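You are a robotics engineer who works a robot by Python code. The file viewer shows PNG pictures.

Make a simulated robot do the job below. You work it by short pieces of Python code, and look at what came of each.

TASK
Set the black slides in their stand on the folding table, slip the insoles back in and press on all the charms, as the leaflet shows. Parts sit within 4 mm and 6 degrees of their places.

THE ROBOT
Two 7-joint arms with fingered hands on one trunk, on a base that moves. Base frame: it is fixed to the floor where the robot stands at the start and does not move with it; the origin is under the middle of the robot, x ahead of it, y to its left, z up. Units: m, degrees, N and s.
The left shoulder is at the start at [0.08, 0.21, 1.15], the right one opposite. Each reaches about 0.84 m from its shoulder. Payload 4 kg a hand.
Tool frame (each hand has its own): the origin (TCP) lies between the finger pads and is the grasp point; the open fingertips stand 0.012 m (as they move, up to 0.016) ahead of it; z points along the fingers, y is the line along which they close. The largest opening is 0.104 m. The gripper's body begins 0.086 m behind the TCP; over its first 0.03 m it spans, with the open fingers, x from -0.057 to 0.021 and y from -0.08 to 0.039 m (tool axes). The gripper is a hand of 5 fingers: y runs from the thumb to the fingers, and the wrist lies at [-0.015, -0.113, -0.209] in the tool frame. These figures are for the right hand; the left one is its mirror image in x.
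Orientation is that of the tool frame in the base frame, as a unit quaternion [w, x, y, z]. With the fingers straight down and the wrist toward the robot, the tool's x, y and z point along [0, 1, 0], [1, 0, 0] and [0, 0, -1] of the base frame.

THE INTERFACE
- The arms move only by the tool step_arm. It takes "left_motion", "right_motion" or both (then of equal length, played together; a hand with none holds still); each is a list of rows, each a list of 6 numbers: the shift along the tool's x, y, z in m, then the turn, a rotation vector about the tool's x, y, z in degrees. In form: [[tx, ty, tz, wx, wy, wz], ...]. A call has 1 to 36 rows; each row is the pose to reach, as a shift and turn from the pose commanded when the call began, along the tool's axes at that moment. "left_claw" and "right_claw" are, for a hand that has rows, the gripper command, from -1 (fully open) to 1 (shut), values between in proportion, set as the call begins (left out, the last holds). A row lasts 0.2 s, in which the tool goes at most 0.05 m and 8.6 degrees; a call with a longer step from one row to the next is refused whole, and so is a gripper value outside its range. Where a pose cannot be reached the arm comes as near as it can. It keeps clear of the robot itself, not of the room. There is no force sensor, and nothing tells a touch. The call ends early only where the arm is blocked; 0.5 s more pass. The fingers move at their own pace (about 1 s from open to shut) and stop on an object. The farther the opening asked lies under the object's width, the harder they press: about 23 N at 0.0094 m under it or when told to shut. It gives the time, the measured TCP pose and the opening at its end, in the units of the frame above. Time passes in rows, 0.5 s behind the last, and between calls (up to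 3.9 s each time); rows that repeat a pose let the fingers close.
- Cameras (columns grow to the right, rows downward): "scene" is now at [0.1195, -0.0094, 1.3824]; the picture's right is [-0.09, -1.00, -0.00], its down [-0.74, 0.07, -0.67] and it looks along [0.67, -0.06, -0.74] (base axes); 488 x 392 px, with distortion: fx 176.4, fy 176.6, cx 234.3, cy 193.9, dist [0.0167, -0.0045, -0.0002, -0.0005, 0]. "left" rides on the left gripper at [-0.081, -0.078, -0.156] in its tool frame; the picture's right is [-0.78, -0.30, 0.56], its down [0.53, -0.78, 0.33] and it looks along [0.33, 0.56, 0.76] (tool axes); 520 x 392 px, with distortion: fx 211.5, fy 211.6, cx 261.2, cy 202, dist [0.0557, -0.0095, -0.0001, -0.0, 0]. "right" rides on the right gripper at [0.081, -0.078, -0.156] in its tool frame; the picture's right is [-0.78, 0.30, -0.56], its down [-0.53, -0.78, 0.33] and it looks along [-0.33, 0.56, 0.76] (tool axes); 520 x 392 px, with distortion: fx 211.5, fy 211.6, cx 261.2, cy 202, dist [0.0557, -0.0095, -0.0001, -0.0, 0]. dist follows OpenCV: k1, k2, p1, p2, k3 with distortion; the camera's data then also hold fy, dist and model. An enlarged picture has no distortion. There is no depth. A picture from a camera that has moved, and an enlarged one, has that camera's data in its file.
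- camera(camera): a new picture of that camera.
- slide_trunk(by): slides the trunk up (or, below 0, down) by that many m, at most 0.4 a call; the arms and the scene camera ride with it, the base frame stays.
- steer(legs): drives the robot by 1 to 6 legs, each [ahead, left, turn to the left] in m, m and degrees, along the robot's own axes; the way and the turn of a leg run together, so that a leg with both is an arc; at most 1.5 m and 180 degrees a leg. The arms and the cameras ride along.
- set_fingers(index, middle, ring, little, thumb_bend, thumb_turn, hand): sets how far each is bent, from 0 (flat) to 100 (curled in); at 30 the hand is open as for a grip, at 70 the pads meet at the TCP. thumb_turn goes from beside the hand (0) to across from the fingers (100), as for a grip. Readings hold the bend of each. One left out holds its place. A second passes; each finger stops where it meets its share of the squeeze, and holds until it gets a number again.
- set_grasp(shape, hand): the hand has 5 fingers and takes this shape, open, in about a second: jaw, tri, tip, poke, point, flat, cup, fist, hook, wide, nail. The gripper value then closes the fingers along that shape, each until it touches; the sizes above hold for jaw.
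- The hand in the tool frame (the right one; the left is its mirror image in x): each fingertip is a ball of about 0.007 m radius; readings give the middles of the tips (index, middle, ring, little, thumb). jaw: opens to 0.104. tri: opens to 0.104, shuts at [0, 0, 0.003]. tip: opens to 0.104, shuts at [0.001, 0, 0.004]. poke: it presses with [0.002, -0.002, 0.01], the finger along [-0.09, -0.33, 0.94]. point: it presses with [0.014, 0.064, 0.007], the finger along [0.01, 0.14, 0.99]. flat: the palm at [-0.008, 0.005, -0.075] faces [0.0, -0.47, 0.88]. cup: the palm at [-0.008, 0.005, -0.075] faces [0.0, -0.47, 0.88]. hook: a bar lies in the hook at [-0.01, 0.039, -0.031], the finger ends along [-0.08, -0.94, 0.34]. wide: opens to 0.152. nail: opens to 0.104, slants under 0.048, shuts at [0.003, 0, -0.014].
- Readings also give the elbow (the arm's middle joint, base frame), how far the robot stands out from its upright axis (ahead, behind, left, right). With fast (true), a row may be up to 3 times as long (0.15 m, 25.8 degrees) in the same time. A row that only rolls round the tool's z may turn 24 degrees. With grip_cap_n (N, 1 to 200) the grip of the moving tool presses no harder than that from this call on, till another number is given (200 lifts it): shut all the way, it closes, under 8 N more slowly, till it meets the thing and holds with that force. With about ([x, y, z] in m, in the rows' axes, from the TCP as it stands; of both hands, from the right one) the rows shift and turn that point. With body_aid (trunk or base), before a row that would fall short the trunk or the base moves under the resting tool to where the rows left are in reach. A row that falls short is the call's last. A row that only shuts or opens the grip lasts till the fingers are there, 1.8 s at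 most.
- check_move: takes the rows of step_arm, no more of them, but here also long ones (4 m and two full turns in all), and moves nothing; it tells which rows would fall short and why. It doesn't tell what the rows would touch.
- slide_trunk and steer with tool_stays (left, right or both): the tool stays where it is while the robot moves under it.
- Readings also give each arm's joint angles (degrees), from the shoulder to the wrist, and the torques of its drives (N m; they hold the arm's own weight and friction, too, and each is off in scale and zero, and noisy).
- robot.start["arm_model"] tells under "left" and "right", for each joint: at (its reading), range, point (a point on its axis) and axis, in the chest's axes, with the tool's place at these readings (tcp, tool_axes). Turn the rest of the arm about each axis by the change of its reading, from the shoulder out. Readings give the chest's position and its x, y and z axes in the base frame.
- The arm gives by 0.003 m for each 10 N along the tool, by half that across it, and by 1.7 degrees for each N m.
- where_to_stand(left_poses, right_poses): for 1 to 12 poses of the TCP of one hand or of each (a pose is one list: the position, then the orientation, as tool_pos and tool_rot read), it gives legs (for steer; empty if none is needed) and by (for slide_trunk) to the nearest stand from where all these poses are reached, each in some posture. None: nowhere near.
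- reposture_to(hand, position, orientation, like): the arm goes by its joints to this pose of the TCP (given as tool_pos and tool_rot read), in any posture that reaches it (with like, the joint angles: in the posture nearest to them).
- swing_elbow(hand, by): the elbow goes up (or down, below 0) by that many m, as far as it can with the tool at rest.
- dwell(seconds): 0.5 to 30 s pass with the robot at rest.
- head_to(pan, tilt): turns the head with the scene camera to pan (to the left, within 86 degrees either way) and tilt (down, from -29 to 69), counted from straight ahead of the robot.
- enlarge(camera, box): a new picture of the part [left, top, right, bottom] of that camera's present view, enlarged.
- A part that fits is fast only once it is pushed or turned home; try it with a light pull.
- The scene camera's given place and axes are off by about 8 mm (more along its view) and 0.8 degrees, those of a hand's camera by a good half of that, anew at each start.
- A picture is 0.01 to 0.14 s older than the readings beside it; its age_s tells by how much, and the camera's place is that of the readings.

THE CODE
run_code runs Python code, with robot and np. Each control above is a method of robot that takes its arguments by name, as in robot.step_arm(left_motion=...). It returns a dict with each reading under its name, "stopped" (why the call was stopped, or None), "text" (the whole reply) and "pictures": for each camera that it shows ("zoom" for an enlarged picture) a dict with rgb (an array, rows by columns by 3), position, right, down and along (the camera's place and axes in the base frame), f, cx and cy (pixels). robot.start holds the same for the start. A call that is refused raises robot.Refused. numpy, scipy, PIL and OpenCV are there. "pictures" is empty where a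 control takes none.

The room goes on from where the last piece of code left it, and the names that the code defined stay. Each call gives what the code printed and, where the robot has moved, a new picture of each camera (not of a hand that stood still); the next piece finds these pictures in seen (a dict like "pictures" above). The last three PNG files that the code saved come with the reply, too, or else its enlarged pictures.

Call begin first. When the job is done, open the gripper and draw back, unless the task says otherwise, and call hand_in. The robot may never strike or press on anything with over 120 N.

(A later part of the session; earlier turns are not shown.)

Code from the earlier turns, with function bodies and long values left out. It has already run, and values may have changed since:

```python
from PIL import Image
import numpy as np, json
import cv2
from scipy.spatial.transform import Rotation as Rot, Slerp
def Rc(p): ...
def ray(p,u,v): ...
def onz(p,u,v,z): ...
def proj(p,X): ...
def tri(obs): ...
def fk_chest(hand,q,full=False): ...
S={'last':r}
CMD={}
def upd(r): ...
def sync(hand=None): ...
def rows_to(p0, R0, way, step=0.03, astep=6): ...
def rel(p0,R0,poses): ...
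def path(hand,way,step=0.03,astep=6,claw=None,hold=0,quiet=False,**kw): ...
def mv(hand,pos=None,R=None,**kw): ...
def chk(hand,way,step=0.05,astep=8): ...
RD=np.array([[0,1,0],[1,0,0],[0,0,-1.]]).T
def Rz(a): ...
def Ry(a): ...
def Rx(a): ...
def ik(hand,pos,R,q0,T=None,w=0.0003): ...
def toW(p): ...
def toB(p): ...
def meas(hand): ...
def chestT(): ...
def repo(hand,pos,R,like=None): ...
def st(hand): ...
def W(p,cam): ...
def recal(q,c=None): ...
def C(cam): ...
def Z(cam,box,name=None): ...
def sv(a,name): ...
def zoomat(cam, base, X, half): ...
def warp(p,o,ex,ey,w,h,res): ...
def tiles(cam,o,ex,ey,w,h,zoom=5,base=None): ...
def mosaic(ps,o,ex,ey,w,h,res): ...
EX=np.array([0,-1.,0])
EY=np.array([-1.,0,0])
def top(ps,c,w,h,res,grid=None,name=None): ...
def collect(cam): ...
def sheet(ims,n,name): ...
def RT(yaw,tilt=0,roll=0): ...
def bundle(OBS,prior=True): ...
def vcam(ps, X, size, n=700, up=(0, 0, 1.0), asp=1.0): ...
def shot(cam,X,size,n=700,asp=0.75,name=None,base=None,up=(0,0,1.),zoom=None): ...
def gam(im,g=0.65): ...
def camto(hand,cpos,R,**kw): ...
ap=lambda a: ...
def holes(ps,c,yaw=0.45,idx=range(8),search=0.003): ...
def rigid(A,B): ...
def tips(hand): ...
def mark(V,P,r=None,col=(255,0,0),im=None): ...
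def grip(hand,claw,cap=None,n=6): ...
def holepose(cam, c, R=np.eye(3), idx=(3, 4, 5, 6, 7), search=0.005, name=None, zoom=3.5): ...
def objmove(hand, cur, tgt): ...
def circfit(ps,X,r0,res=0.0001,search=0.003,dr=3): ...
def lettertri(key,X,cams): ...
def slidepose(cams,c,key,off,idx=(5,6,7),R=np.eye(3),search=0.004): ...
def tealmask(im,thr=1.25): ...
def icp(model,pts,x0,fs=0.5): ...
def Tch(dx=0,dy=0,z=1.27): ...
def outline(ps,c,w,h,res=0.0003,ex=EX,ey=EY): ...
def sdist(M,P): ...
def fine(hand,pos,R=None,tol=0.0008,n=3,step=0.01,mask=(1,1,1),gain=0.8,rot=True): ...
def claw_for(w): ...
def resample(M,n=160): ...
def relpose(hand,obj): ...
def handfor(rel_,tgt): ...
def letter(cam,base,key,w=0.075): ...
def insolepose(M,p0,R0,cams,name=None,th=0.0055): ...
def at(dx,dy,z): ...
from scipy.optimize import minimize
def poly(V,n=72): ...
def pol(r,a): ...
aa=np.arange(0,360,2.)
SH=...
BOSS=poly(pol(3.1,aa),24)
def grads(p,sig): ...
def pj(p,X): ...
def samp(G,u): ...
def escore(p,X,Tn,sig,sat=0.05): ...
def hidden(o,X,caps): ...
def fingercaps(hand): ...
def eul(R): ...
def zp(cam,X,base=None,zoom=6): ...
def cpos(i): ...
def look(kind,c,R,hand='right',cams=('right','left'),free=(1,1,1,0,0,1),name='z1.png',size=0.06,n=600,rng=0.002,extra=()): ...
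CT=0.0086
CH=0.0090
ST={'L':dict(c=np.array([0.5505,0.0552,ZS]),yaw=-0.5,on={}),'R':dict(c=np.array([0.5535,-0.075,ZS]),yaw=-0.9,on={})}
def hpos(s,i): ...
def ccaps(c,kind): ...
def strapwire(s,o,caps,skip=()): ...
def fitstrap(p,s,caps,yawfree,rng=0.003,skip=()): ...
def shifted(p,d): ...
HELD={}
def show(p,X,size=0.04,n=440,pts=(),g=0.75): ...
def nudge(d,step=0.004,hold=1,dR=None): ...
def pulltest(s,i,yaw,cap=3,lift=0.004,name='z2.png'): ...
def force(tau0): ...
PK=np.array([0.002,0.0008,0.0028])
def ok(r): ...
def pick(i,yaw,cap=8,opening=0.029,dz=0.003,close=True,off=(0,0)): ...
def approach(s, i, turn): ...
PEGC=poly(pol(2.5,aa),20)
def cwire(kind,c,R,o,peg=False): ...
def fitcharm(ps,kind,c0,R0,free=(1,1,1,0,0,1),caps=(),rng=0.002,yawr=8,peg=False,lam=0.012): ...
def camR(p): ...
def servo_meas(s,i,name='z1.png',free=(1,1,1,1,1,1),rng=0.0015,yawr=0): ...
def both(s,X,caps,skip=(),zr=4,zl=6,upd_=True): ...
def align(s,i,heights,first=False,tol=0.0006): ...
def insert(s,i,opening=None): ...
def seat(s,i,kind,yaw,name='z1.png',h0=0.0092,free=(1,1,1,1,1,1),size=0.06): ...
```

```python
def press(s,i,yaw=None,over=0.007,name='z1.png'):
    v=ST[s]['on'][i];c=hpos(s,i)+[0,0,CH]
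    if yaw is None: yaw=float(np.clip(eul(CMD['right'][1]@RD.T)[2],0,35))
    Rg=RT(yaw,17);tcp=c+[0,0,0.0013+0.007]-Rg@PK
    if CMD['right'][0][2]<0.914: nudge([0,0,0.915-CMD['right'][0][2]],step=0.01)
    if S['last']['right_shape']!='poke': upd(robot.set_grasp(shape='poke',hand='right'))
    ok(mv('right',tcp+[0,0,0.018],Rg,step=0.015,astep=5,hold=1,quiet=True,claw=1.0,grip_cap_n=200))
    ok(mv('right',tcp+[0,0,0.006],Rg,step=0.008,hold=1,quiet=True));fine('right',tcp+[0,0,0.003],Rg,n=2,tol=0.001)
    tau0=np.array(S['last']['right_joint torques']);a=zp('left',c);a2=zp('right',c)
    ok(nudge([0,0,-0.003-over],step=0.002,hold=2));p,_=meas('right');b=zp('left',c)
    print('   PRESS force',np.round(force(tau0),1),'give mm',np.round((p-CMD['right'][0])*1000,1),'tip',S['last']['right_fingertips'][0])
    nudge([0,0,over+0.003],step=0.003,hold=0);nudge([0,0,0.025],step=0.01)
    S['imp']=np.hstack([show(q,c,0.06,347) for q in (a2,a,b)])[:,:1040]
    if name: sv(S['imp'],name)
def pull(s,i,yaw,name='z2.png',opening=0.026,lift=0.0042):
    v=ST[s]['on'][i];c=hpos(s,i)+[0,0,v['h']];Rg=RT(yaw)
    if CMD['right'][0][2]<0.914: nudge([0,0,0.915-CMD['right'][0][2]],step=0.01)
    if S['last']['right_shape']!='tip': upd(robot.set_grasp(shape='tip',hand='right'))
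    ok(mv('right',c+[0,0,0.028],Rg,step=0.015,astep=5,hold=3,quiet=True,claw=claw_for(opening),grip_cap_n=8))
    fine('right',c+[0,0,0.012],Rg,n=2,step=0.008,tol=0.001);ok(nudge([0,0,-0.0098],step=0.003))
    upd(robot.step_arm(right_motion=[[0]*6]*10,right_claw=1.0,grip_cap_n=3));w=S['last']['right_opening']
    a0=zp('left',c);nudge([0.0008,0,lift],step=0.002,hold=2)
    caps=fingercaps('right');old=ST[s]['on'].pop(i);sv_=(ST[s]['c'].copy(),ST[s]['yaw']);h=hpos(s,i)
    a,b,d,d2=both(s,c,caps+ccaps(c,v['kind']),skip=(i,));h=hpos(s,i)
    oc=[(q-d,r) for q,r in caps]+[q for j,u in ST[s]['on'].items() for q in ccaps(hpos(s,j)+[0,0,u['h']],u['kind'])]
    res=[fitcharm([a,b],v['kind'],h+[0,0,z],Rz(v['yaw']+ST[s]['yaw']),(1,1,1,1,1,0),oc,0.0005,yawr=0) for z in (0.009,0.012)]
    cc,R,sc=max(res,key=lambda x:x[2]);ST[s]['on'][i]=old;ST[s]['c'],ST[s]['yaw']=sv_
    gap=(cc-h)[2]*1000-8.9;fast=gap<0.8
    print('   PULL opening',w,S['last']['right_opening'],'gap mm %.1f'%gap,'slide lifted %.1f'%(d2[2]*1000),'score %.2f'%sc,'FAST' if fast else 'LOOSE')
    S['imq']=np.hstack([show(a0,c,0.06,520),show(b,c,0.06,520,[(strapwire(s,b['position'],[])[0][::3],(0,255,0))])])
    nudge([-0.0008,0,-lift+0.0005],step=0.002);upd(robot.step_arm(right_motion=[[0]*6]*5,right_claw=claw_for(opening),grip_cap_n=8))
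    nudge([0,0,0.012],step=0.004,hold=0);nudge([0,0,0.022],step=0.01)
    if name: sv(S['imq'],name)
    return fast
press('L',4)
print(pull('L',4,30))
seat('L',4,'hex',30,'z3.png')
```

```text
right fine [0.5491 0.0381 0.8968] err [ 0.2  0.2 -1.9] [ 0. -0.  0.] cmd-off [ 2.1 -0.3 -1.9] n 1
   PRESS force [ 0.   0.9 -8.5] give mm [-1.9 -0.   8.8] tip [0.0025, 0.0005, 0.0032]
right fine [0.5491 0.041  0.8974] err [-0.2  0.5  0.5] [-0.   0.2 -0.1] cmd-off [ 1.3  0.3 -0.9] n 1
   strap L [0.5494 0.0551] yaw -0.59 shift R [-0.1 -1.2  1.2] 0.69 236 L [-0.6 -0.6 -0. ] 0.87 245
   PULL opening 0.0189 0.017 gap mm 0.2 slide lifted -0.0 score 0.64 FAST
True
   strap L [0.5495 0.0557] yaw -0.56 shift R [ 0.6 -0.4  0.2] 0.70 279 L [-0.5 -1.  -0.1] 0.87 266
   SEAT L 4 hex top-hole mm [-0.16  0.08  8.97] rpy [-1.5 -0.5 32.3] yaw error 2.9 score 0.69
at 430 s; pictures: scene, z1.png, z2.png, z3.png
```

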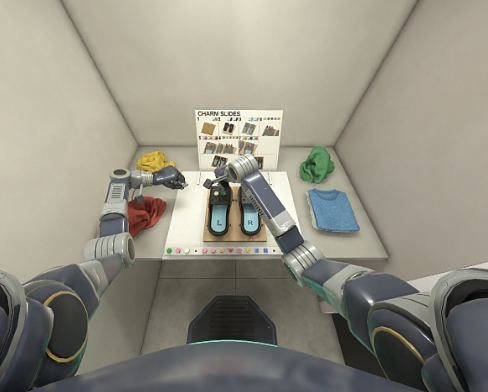

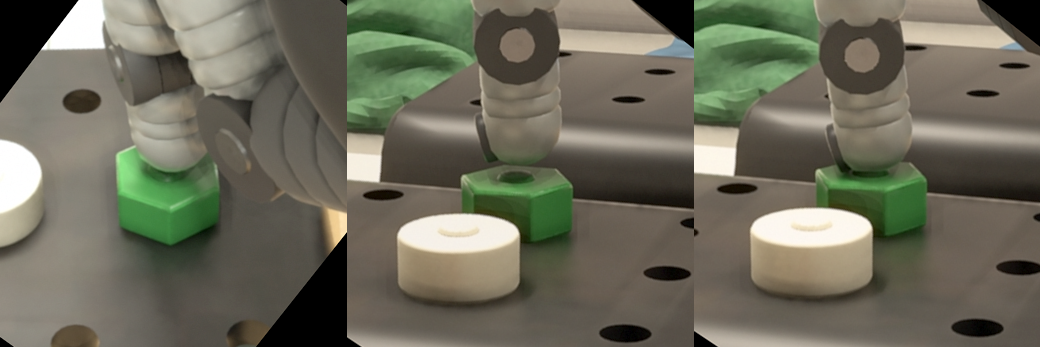

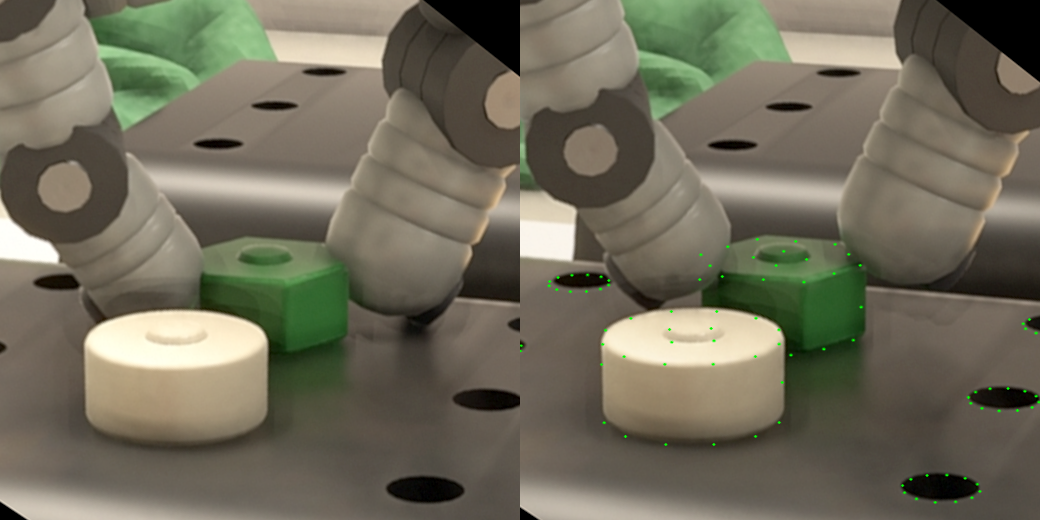

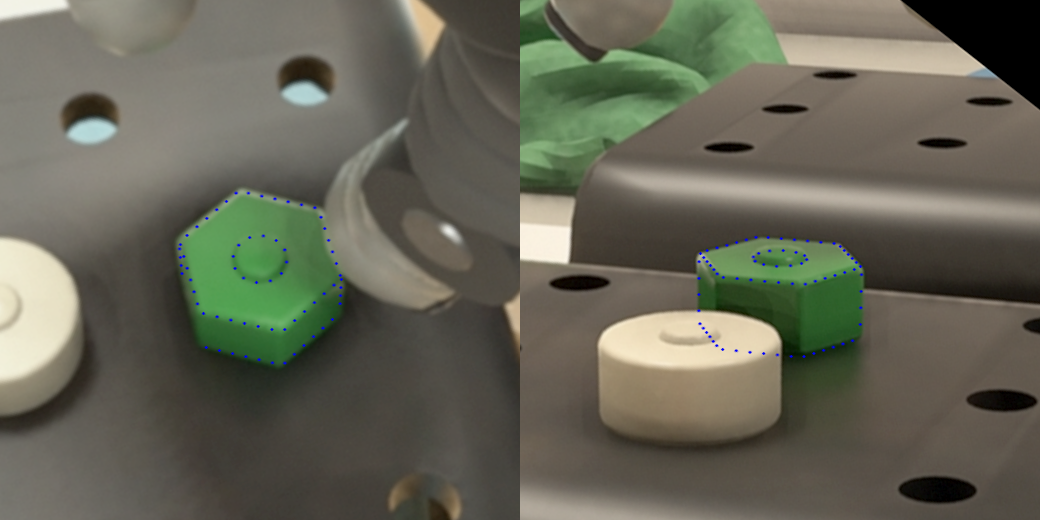

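```python
def above(s,name='z1.png',res=0.0001,zc=1.075):
    c=ST[s]['c'];p0=CMD['right'][0];mv('right',np.r_[p0[:2],0.925],quiet=True)
    camto('right',np.r_[c[:2]-[0.012,0],zc],RT(25,-0),quiet=True)
    T=tiles('right',c,EX,EY,0.085,0.09,zoom=4);T=[recal(t) for t in T];a=zp('right',c,T[0],zoom=2.6)
    d,dy,v,n=fitstrap(a,s,[],1);ST[s]['yaw']+=dy;ST[s]['c']=c+[d[0],d[1],0];print('strap',ST[s]['c'],'yaw %.2f'%ST[s]['yaw'],d*1000,v)
    im=gam(top(T,ST[s]['c']+[0,0,CH],0.1,0.1,res),0.8).copy();out={}
    for i,u in sorted(ST[s]['on'].items()):
        X=hpos(s,i)+[0,0,CH];q=zp('right',X,T[0],zoom=6)
        cc,R,sc=fitcharm([q],u['kind'],X,Rz(u['yaw']+ST[s]['yaw']),(1,1,0,0,0,1),(),0.0015,yawr=5)
        u['yaw']=eul(R)[2]-ST[s]['yaw'] if u['kind']!='disc' else 0
        print('  ',i,u['kind'],'off mm',np.round((cc-X)[:2]*1000,1),'yaw error %.1f'%(u['yaw']-u.get('goal',0)),'%.2f'%sc)
        for P in (SH[u['kind']][0]@Rz(u.get('goal',0)+ST[s]['yaw']).T+cc)[::2]:
            cv2.circle(im,(int(16*((ST[s]['c'][1]+.05-P[1])/res-.5)),int(16*((ST[s]['c'][0]+.05-P[0])/res-.5))),16,(255,0,255),-1,cv2.LINE_AA,4)
    sv(im,name)
above('L')
```

```text
strap [0.5488 0.0544 0.876 ] yaw -0.84 [-0.6112 -1.2695  0.094 ] 0.7037441638013106
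   3 disc off mm [-0.1 -0.2] yaw error 0.0 0.80
   4 hex off mm [-0.2 -0.2] yaw error 1.4 0.75
at 432 s; pictures: scene, right, z1.png
```

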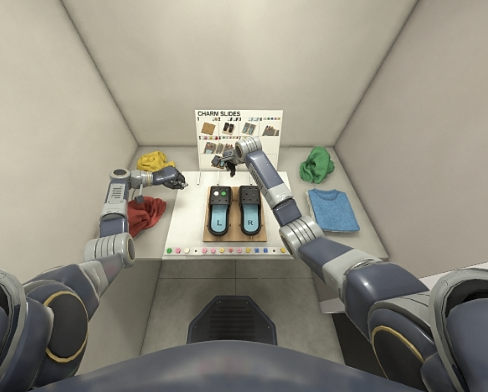

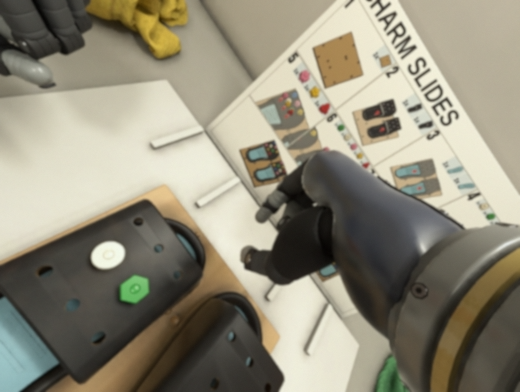

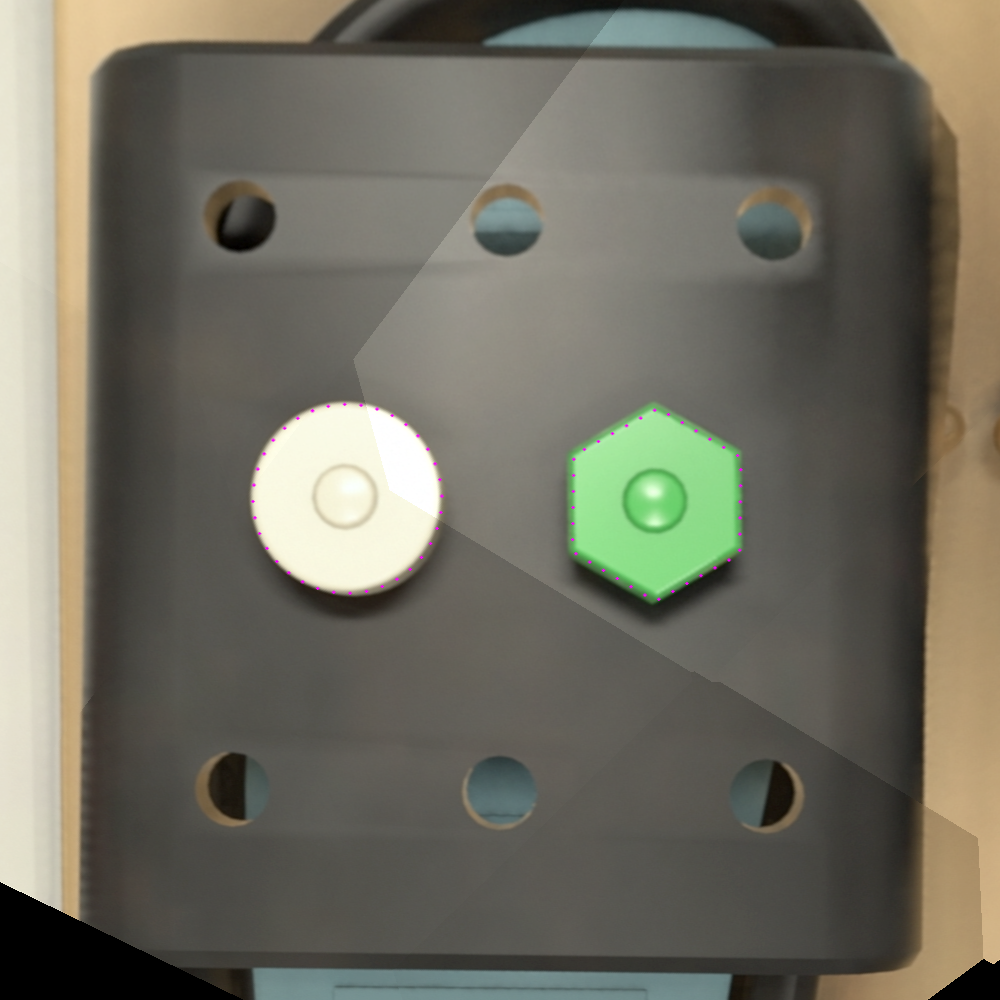

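```python
SH['hex']=poly(pol(9.9,np.arange(6)*60+30.));SH['disc']=poly(pol(9.55,aa))
def get(i,yaw,s,j,turn,**kw):
    HELD.clear();pick(i,yaw,**kw);im=np.array(Image.open('z1.png'));sv(im,'z0.png')
    g=approach(s,j,turn);sv(im,'z0.png');return g
print(get(8,30,'L',1,-30))
```

```text
right fine [ 0.3315 -0.0294  0.8308] err [-0.8 -0.7  1. ] [-0.3  0.   0.1] cmd-off [ 1.7  1.  -0.8] n 0
   seen [ 0.3323 -0.0288  0.8098] [ 0.   0.  -0.6] 0.40
right fine [ 0.3322 -0.0276  0.8144] err [-0.1  1.1 -1.4] [0.2 0.  0.2] cmd-off [ 2.4  1.7 -1.8] n 0
right fine [ 0.3323 -0.0293  0.8134] err [-0.1 -0.5  0.6] [-0.3 -0.1 -0.2] cmd-off [ 1.7  0.4 -1.7] n 2
   at grip: in tool mm [-0.   2.   3.6] [0.  0.  0.8] 0.38
   picked flower opening 0.0169 in tool [1.4 0.9 2.5] [0.  0.  6.9] 0.47
   strap L [0.5486 0.0548] yaw -0.70 shift R [-1.1  0.6 -0. ] 0.66 206 L [ 0.5 -1.  -0.4] 0.80 243
   held flower tip-hole mm [-2.5  0.4 16. ] rpy [ -2.1   1.6 -36.8] score 0.52 in cam [ -6.9  26.2 194.6]
   strap L [0.5486 0.0552] yaw -1.06 shift R [-0.5  0.2 -0.9] 0.67 176 L [ 0.6 -1.2 -0.4] 0.79 244
   held flower tip-hole mm [ 0.5 -0.3  5.5] rpy [ -2.7   1.4 -33.9] score 0.54 in cam [ -6.9  26.1 194.1]
   strap L [0.5488 0.0554] yaw -1.04 shift R [ 0.1  0.3 -0.1] 0.66 163 L [ 0.4 -1.3 -0.4] 0.73 227
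   held flower tip-hole mm [ 0.3 -0.   1.1] rpy [ -2.7   1.6 -30. ] score 0.54 in cam [ -6.9  26.3 194.8]
True
at 449 s; pictures: scene, right, z1.png, z0.png
```

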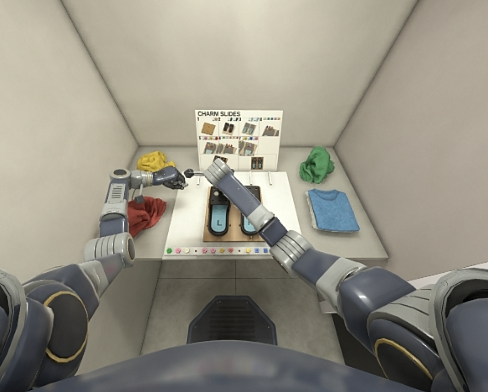

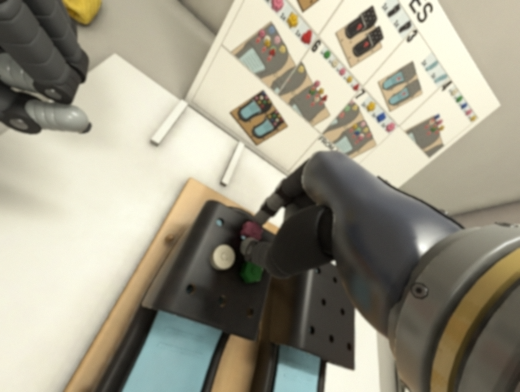

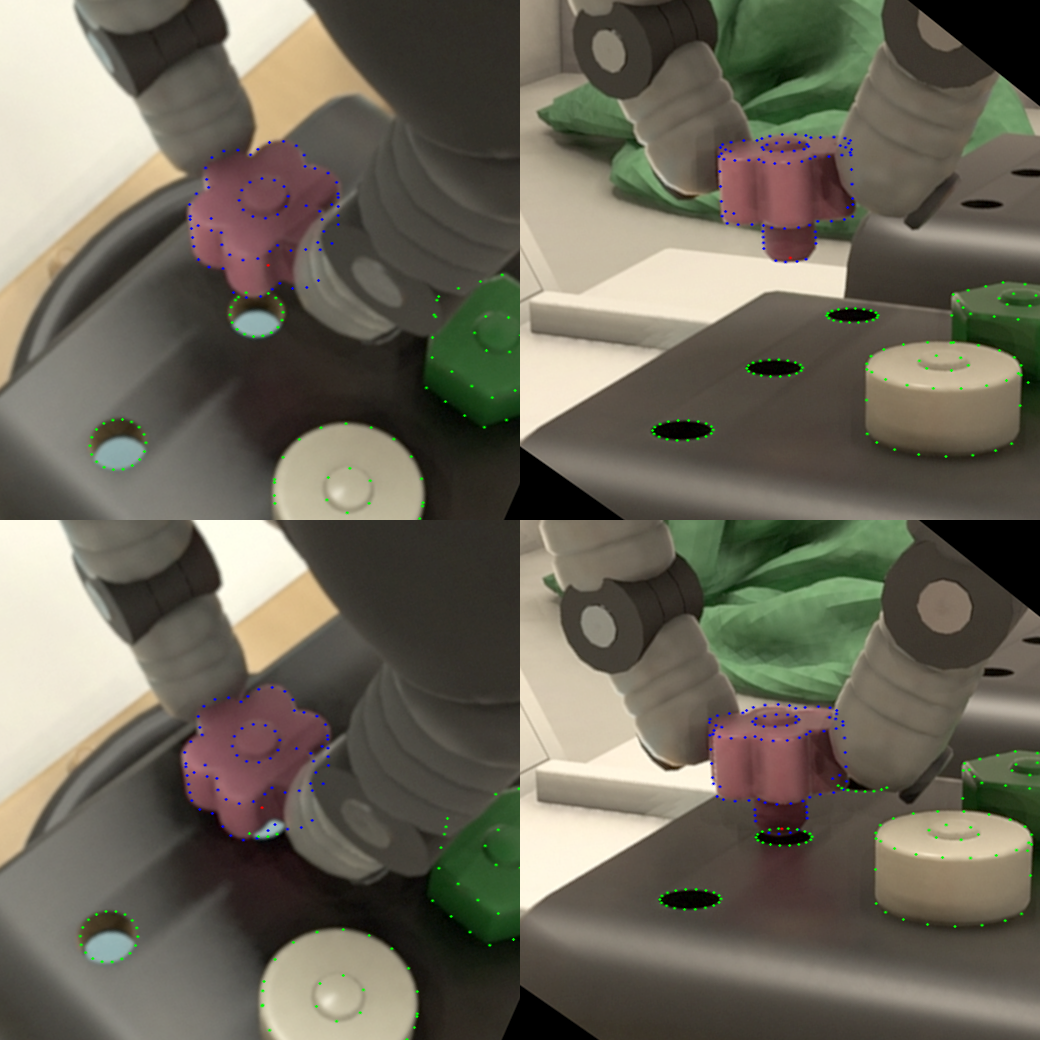

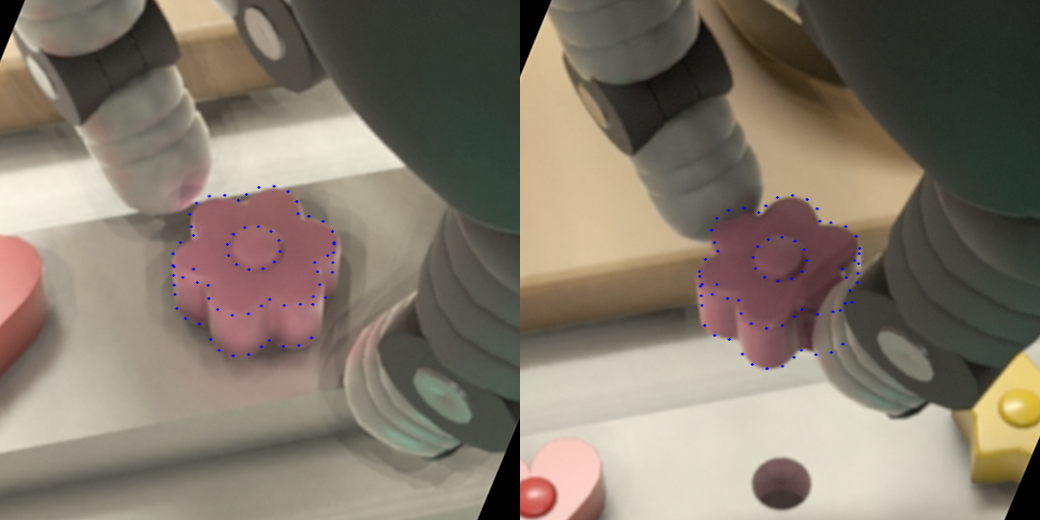

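```python
print(insert('L',1))
```

```text
strap L [0.5487 0.0556] yaw -1.14 shift R [-0.2 -0.1 -0.8] 0.68 145 L [ 0.4 -1.5 -0.4] 0.67 201
   held flower tip-hole mm [-0.2  0.2 -4.1] rpy [ -2.5   1.9 -29.7] score 0.55 in cam [ -6.8  26.  194. ]
   strap L [0.5487 0.0553] yaw -0.78 shift R [-0.5 -0.2  0.7] 0.70 187 L [ 0.3 -1.4 -0.3] 0.77 195
   SEAT L 1 flower top-hole mm [0.23 0.03 8.75] rpy [ -1.3  -1.2 -29.3] yaw error 1.5 score 0.61
True
at 454 s; pictures: scene, right, z2.png, z1.png
```

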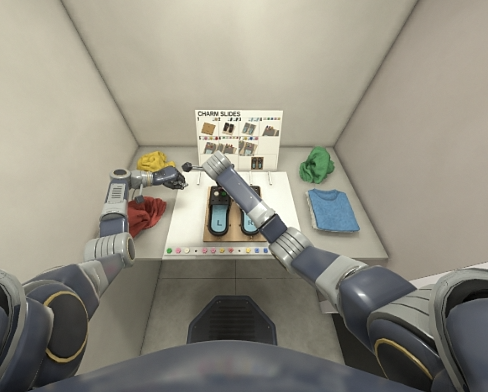

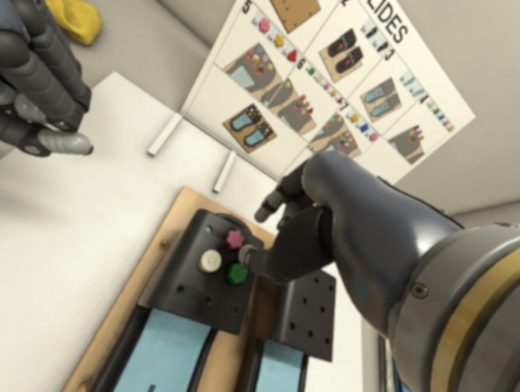

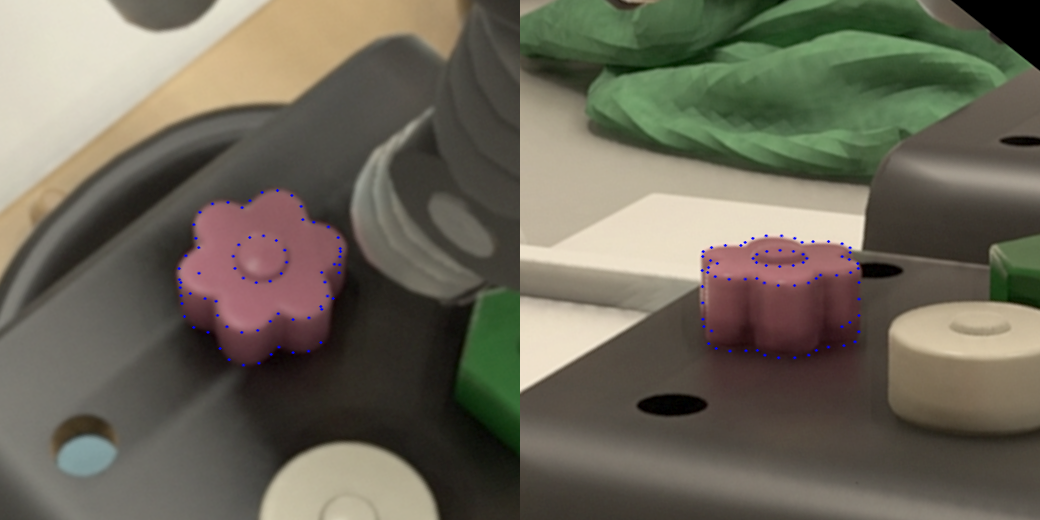

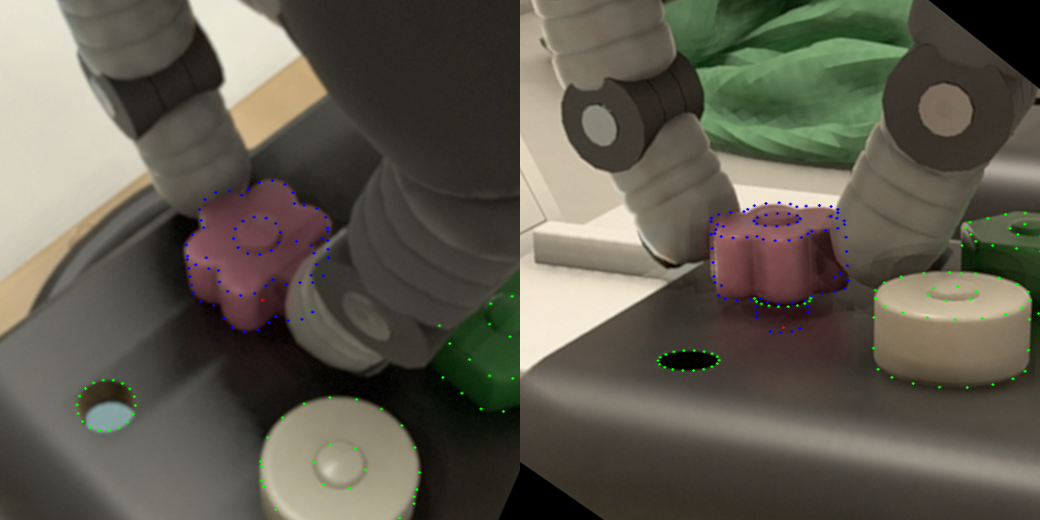

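```python
def fix(s,j,yaw,**kw):
    press(s,j,name=None);f=pull(s,j,yaw,name=None,**kw);v=ST[s]['on'][j];seat(s,j,v['kind'],v['goal'],None)
    sv(np.vstack([S['imp'],S['imq'],S['im']]),'z3.png');return f
f=fix('L',1,0);print(f)
if f: print(get(10,0,'L',0,0,off=(0.0015,0),opening=0.026))
```

```text
right fine [0.5775 0.0536 0.9001] err [0.3 0.7 1.4] [-0.2 -0.2  0.1] cmd-off [2.6 0.4 0.2] n 1
   PRESS force [ 1.7  0.2 -6.6] give mm [-1.3  0.6  5.7] tip [0.0019, -0.0017, 0.0025]
right fine [0.5778 0.0546 0.8973] err [-0.9 -0.3  0.6] [ 0.1  0.1 -0. ] cmd-off [ 2.3 -0.3 -0.5] n 1
   strap L [0.5495 0.0543] yaw -1.04 shift R [ 1.  -0.6  1.8] 0.65 150 L [ 0.8 -1.1  2.1] 0.63 172
   PULL opening 0.0175 0.0176 gap mm -0.1 slide lifted 2.1 score 0.53 FAST
   strap L [0.5487 0.0548] yaw -0.99 shift R [-0.5 -0.6  0.5] 0.70 194 L [ 0.3 -1.2 -0.4] 0.77 196
   SEAT L 1 flower top-hole mm [ 0.25 -0.19  8.83] rpy [ -0.3  -0.6 -29.3] yaw error 1.7 score 0.59
True
right fine [ 0.3312 -0.0975  0.8303] err [-1.7 -0.7  0.5] [0.1 0.2 0.3] cmd-off [ 0.7  0.8 -1.3] n 0
   seen [ 0.3335 -0.0964  0.8098] [0. 0. 0.] 0.62
right fine [ 0.3329 -0.0953  0.8152] err [-0.3 -0.2 -0.6] [0.1 0.2 0.3] cmd-off [ 2.4  1.5 -1.8] n 0
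right fine [ 0.3337 -0.0952  0.8129] err [ 0.5 -0.1  0.1] [-0.1 -0.2  0.2] cmd-off [ 1.7  0.4 -1.6] n 2
   at grip: in tool mm [0.4 0.3 3.1] [0.  0.  1.3] 0.60
   picked square opening 0.0108 in tool [-0.5 -1.3  2.5] [0. 0. 3.] 0.54
   strap L [0.5484 0.0553] yaw -1.20 shift R [-0.9  0.4 -0.7] 0.66 143 L [ 0.2 -0.8 -0.1] 0.70 271
   held square tip-hole mm [-3.8  1.7 17.9] rpy [ 0.8  4.1 -4.6] score 0.60 in cam [ -5.8  28.  192.7]
   strap L [0.5488 0.055 ] yaw -1.06 shift R [0.5 0.2 1.1] 0.62 111 L [ 0.3 -1.5 -0.4] 0.67 222
   held square tip-hole mm [ 1.3 -0.8  4.5] rpy [ 0.1  5.2 -3. ] score 0.58 in cam [ -5.8  27.9 194. ]
   strap L [0.549  0.0549] yaw -0.88 shift R [0.4 0.3 0.5] 0.55 108 L [-0.  -1.4 -0.4] 0.68 213
   held square tip-hole mm [-0.3  0.2  2.7] rpy [ 1.5  2.6 -2.2] score 0.62 in cam [ -5.9  27.9 193.5]
True
at 496 s; pictures: scene, right, z3.png, z1.png, z0.png
```

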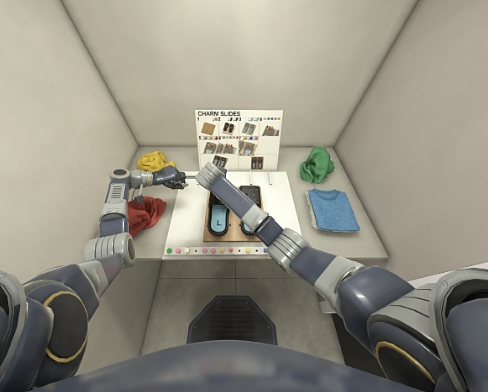

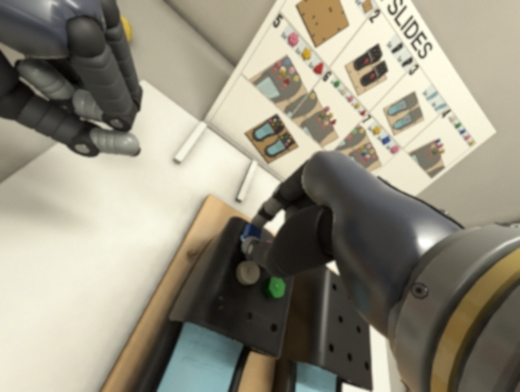

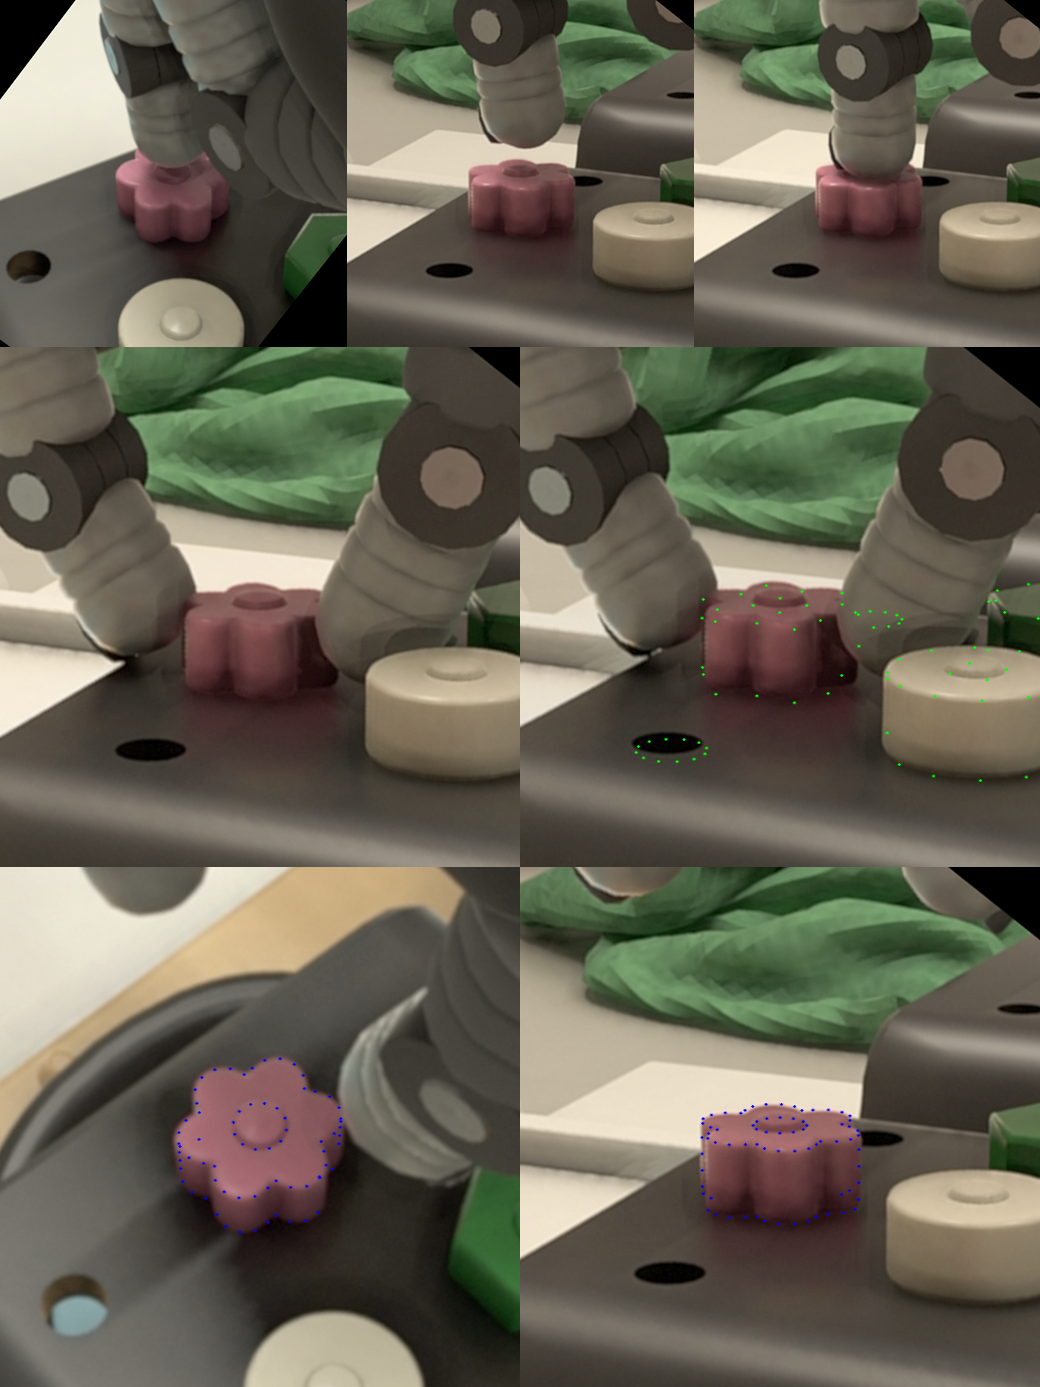

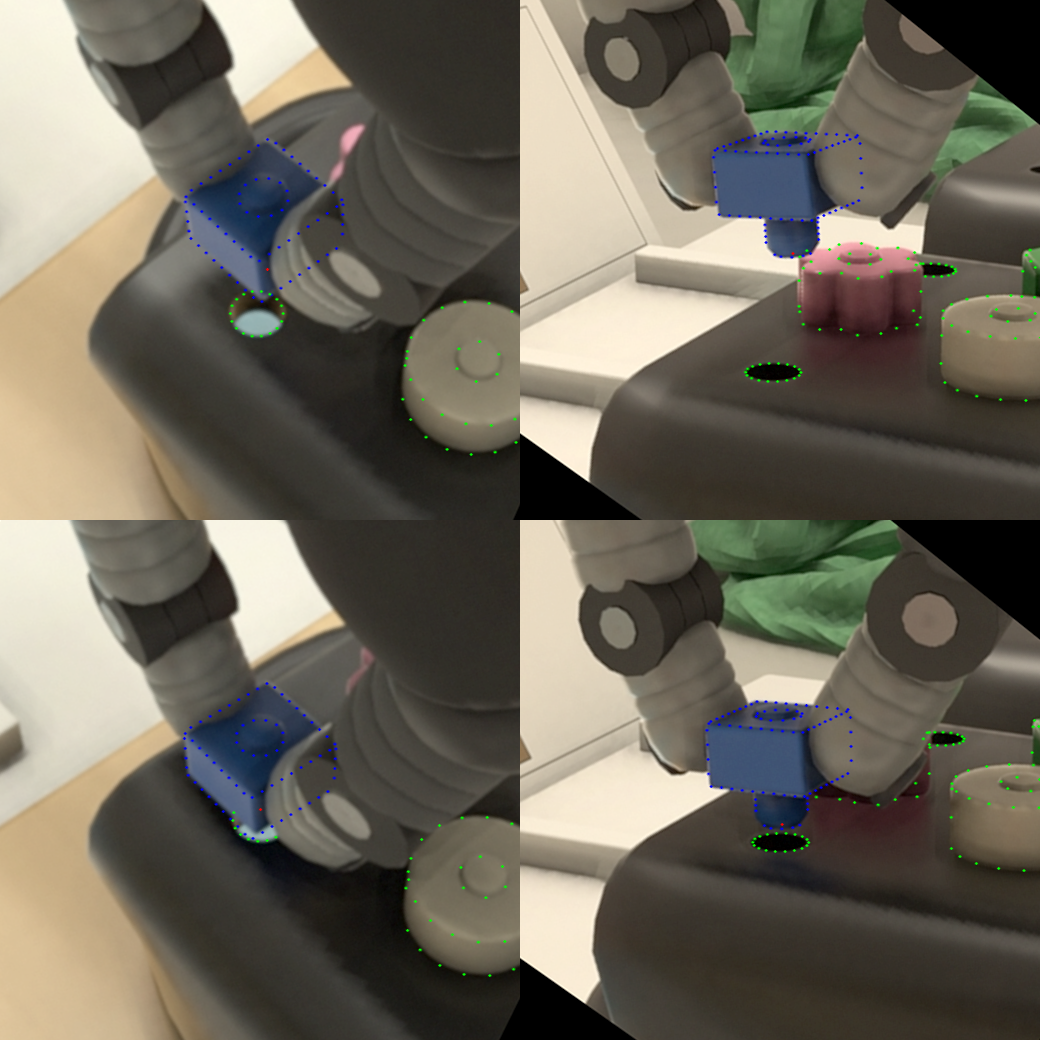

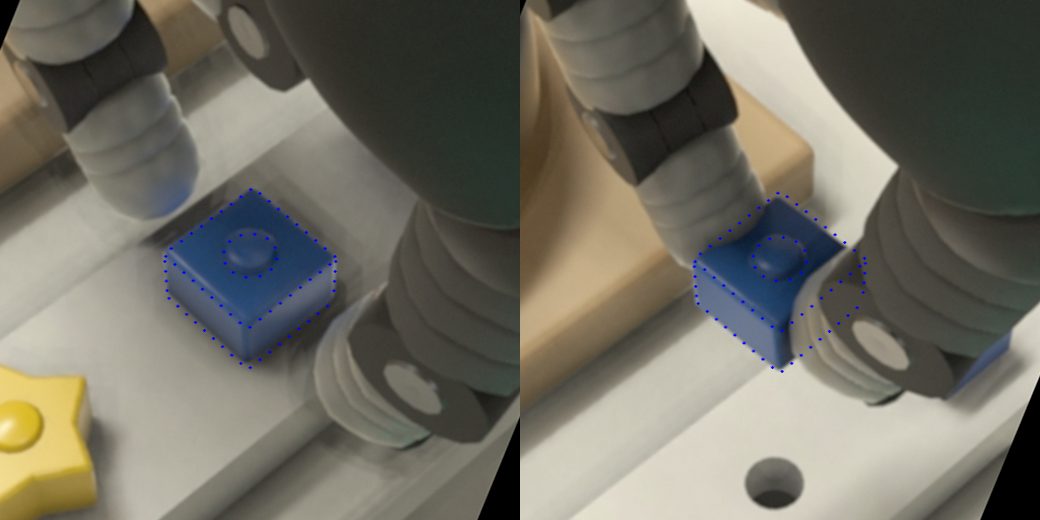

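```python
print(insert('L',0,opening=0.019))
```

```text
strap L [0.5488 0.0553] yaw -2.60 shift R [-0.3  0.4 -0.3] 0.38 119 L [-0.3 -0.7 -0.1] 0.55 149
   held square tip-hole mm [-0.4  1.1 -4.6] rpy [ 0.2  3.6 -1.4] score 0.54 in cam [ -5.8  28.7 194. ]
   strap L [0.5486 0.0557] yaw -1.56 shift R [-0.6  0.5 -0.2] 0.73 111 L [ 0.3 -1.9 -0.4] 0.65 204
   SEAT L 0 square top-hole mm [0.14 0.06 8.83] rpy [0.4 0.4 0.9] yaw error 2.5 score 0.64
True
at 501 s; pictures: scene, right, z2.png, z1.png
```

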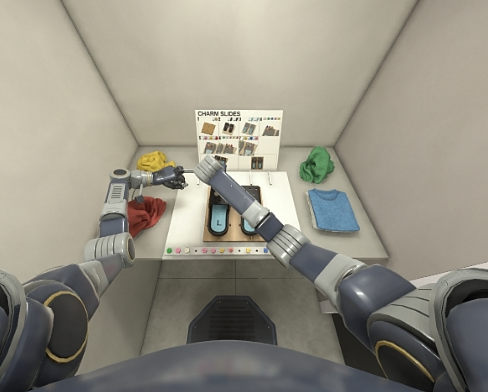

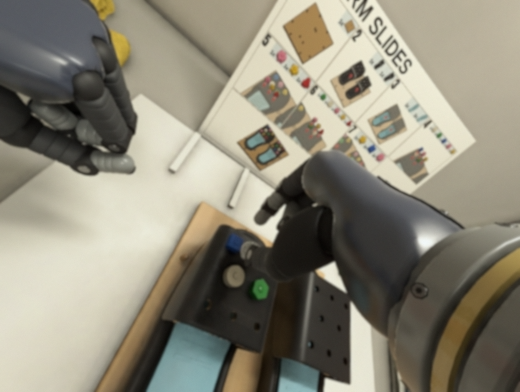

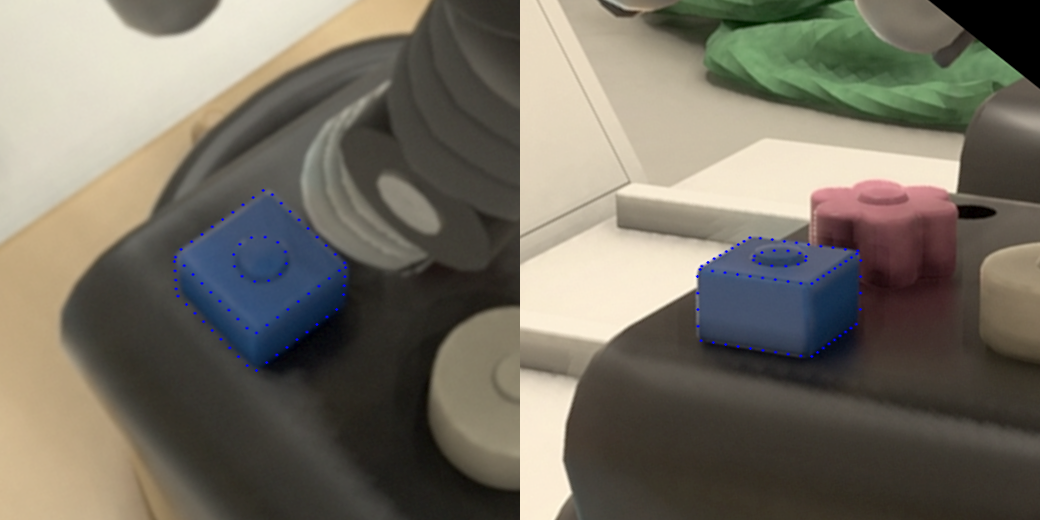

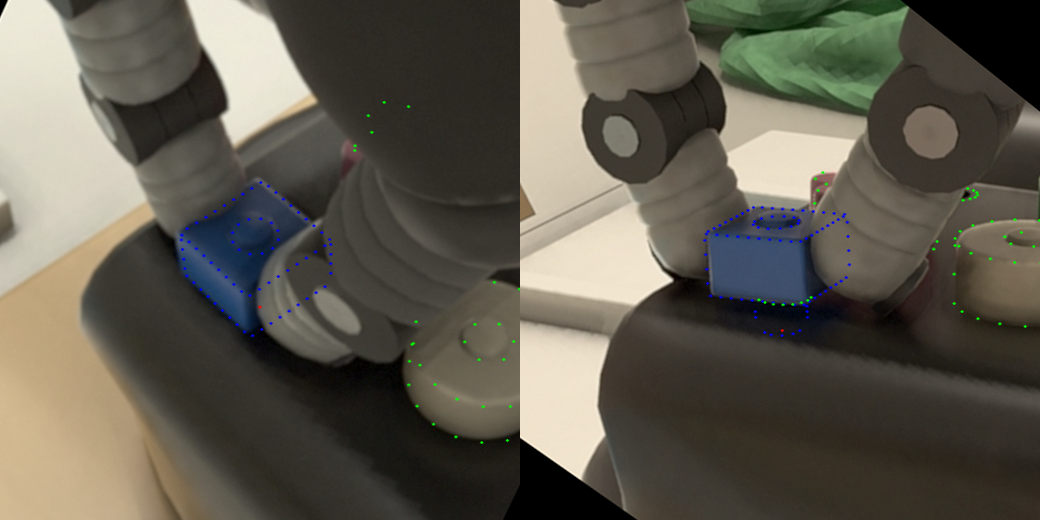

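```python
def both(s,X,caps,skip=(),zr=3.2,zl=5.5,upd_=True):
    pr_=zp('right',X,zoom=zr);pl_=zp('left',X,zoom=zl)
    d,dy,v,n=fitstrap(pr_,s,caps,1,skip=skip);g=0.5 if (v>0.55 and n>140) else 0.15;ST[s]['yaw']+=np.clip(dy,-1,1)*g
    if abs(dy)>0.6: d,_,v,n=fitstrap(pr_,s,caps,0,skip=skip)
    d2,_,v2,n2=fitstrap(pl_,s,caps,0,skip=skip)
    a1=ST[s]['c']-pr_['position'];g1=d-a1*d[2]/a1[2]
    m=np.array([0.5*g1[0]+0.5*d2[0],g1[1],0])*0.4*(min(v,v2)>0.45);ST[s]['c']=ST[s]['c']+m;d=d-m;d2=d2-m
    print('   strap',s,ST[s]['c'][:2],'yaw %.2f'%ST[s]['yaw'],'shift R',np.round(d*1000,1),'%.2f'%v,n,'L',np.round(d2*1000,1),'%.2f'%v2,n2)
    return shifted(pr_,d),shifted(pl_,d2),d,d2
above('L')
```

```text
strap [0.549  0.0542 0.876 ] yaw -1.26 [ 0.3587 -1.4802  0.2681] 0.7149288254687386
   0 square off mm [ 0.2 -0.2] yaw error 0.7 0.80
   1 flower off mm [0. 0.] yaw error 1.5 0.74
   3 disc off mm [-0.1 -0.2] yaw error 0.0 0.79
   4 hex off mm [ 0.1 -0. ] yaw error 1.0 0.73
at 503 s; pictures: scene, right, z1.png
```

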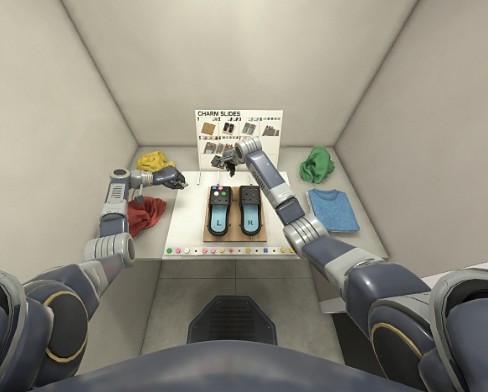

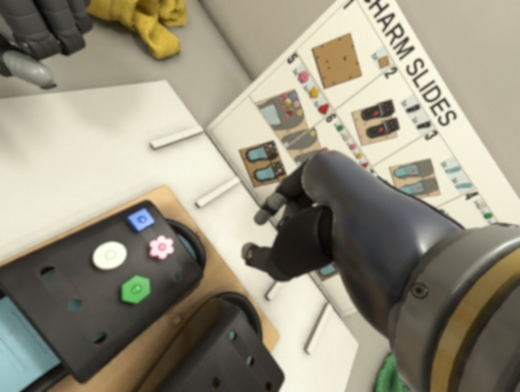

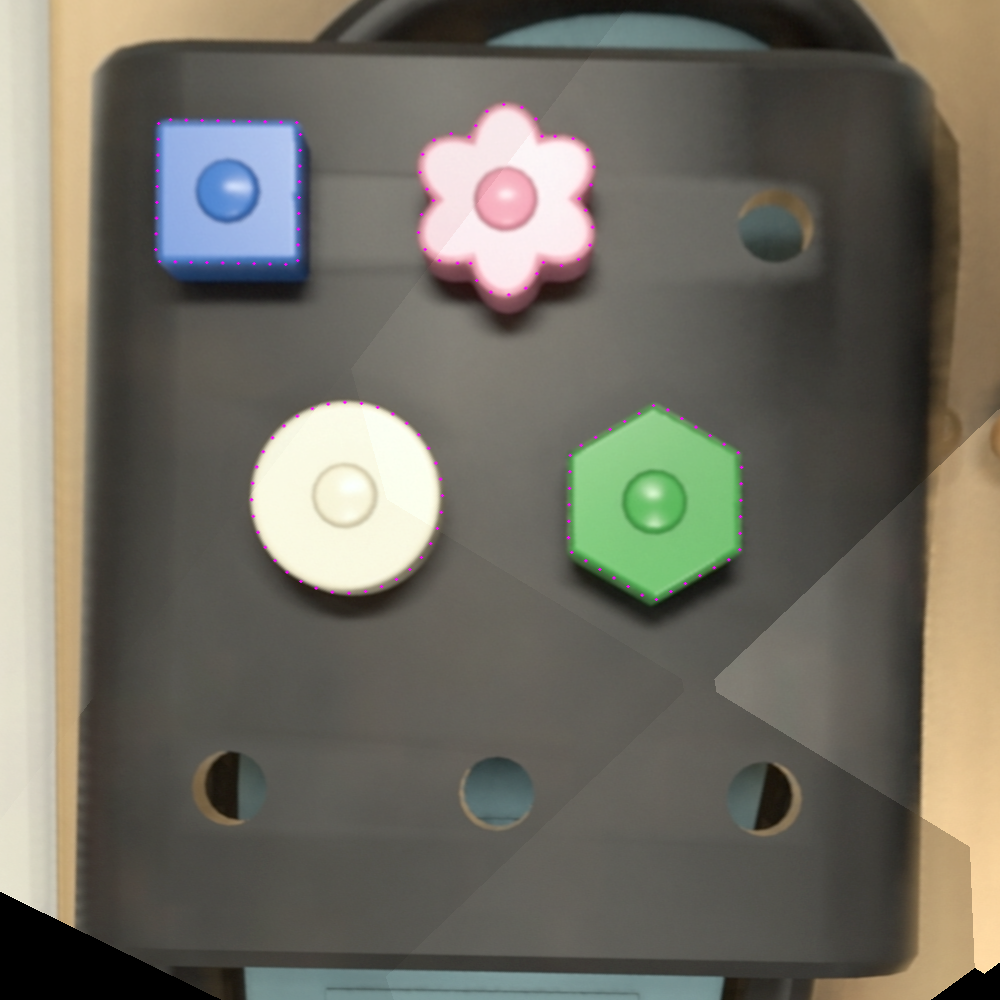

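```python
press('L',0,yaw=10,name=None);f=pull('L',0,-8,name=None,opening=0.0215);seat('L',0,'square',0,None);sv(np.vstack([S['imp'],S['imq'],S['im']]),'z3.png')
if f: print(get(9,18,'L',2,18,off=(0,-0.001)))
```

```text
right fine [0.5783 0.0793 0.8988] err [-0.1  0.   0.1] [-0.1 -0.1 -0.1] cmd-off [ 2.5  0.6 -0.8] n 1
   PRESS force [-1.5 -0.3 -5.6] give mm [-2.1  1.2  6.8] tip [0.0021, -0.0003, 0.0034]
right fine [0.5787 0.082  0.8973] err [-0.9  0.5  0.5] [ 0.2 -0.   0.2] cmd-off [ 2.1  0.1 -0.4] n 1
   strap L [0.549  0.0542] yaw -1.16 shift R [ 0.9 -0.2  1.1] 0.39 190 L [ 1.4 -0.3  1.2] 0.53 167
   PULL opening 0.0111 0.011 gap mm 0.9 slide lifted 1.2 score 0.60 LOOSE
   strap L [0.5495 0.0548] yaw -1.38 shift R [0.7 1.1 0.3] 0.71 141 L [ 0.7 -1.  -0.5] 0.67 218
   SEAT L 0 square top-hole mm [0.07 0.15 8.76] rpy [0.  0.  0.4] yaw error 1.8 score 0.66
at 526 s; pictures: scene, right, z3.png
```

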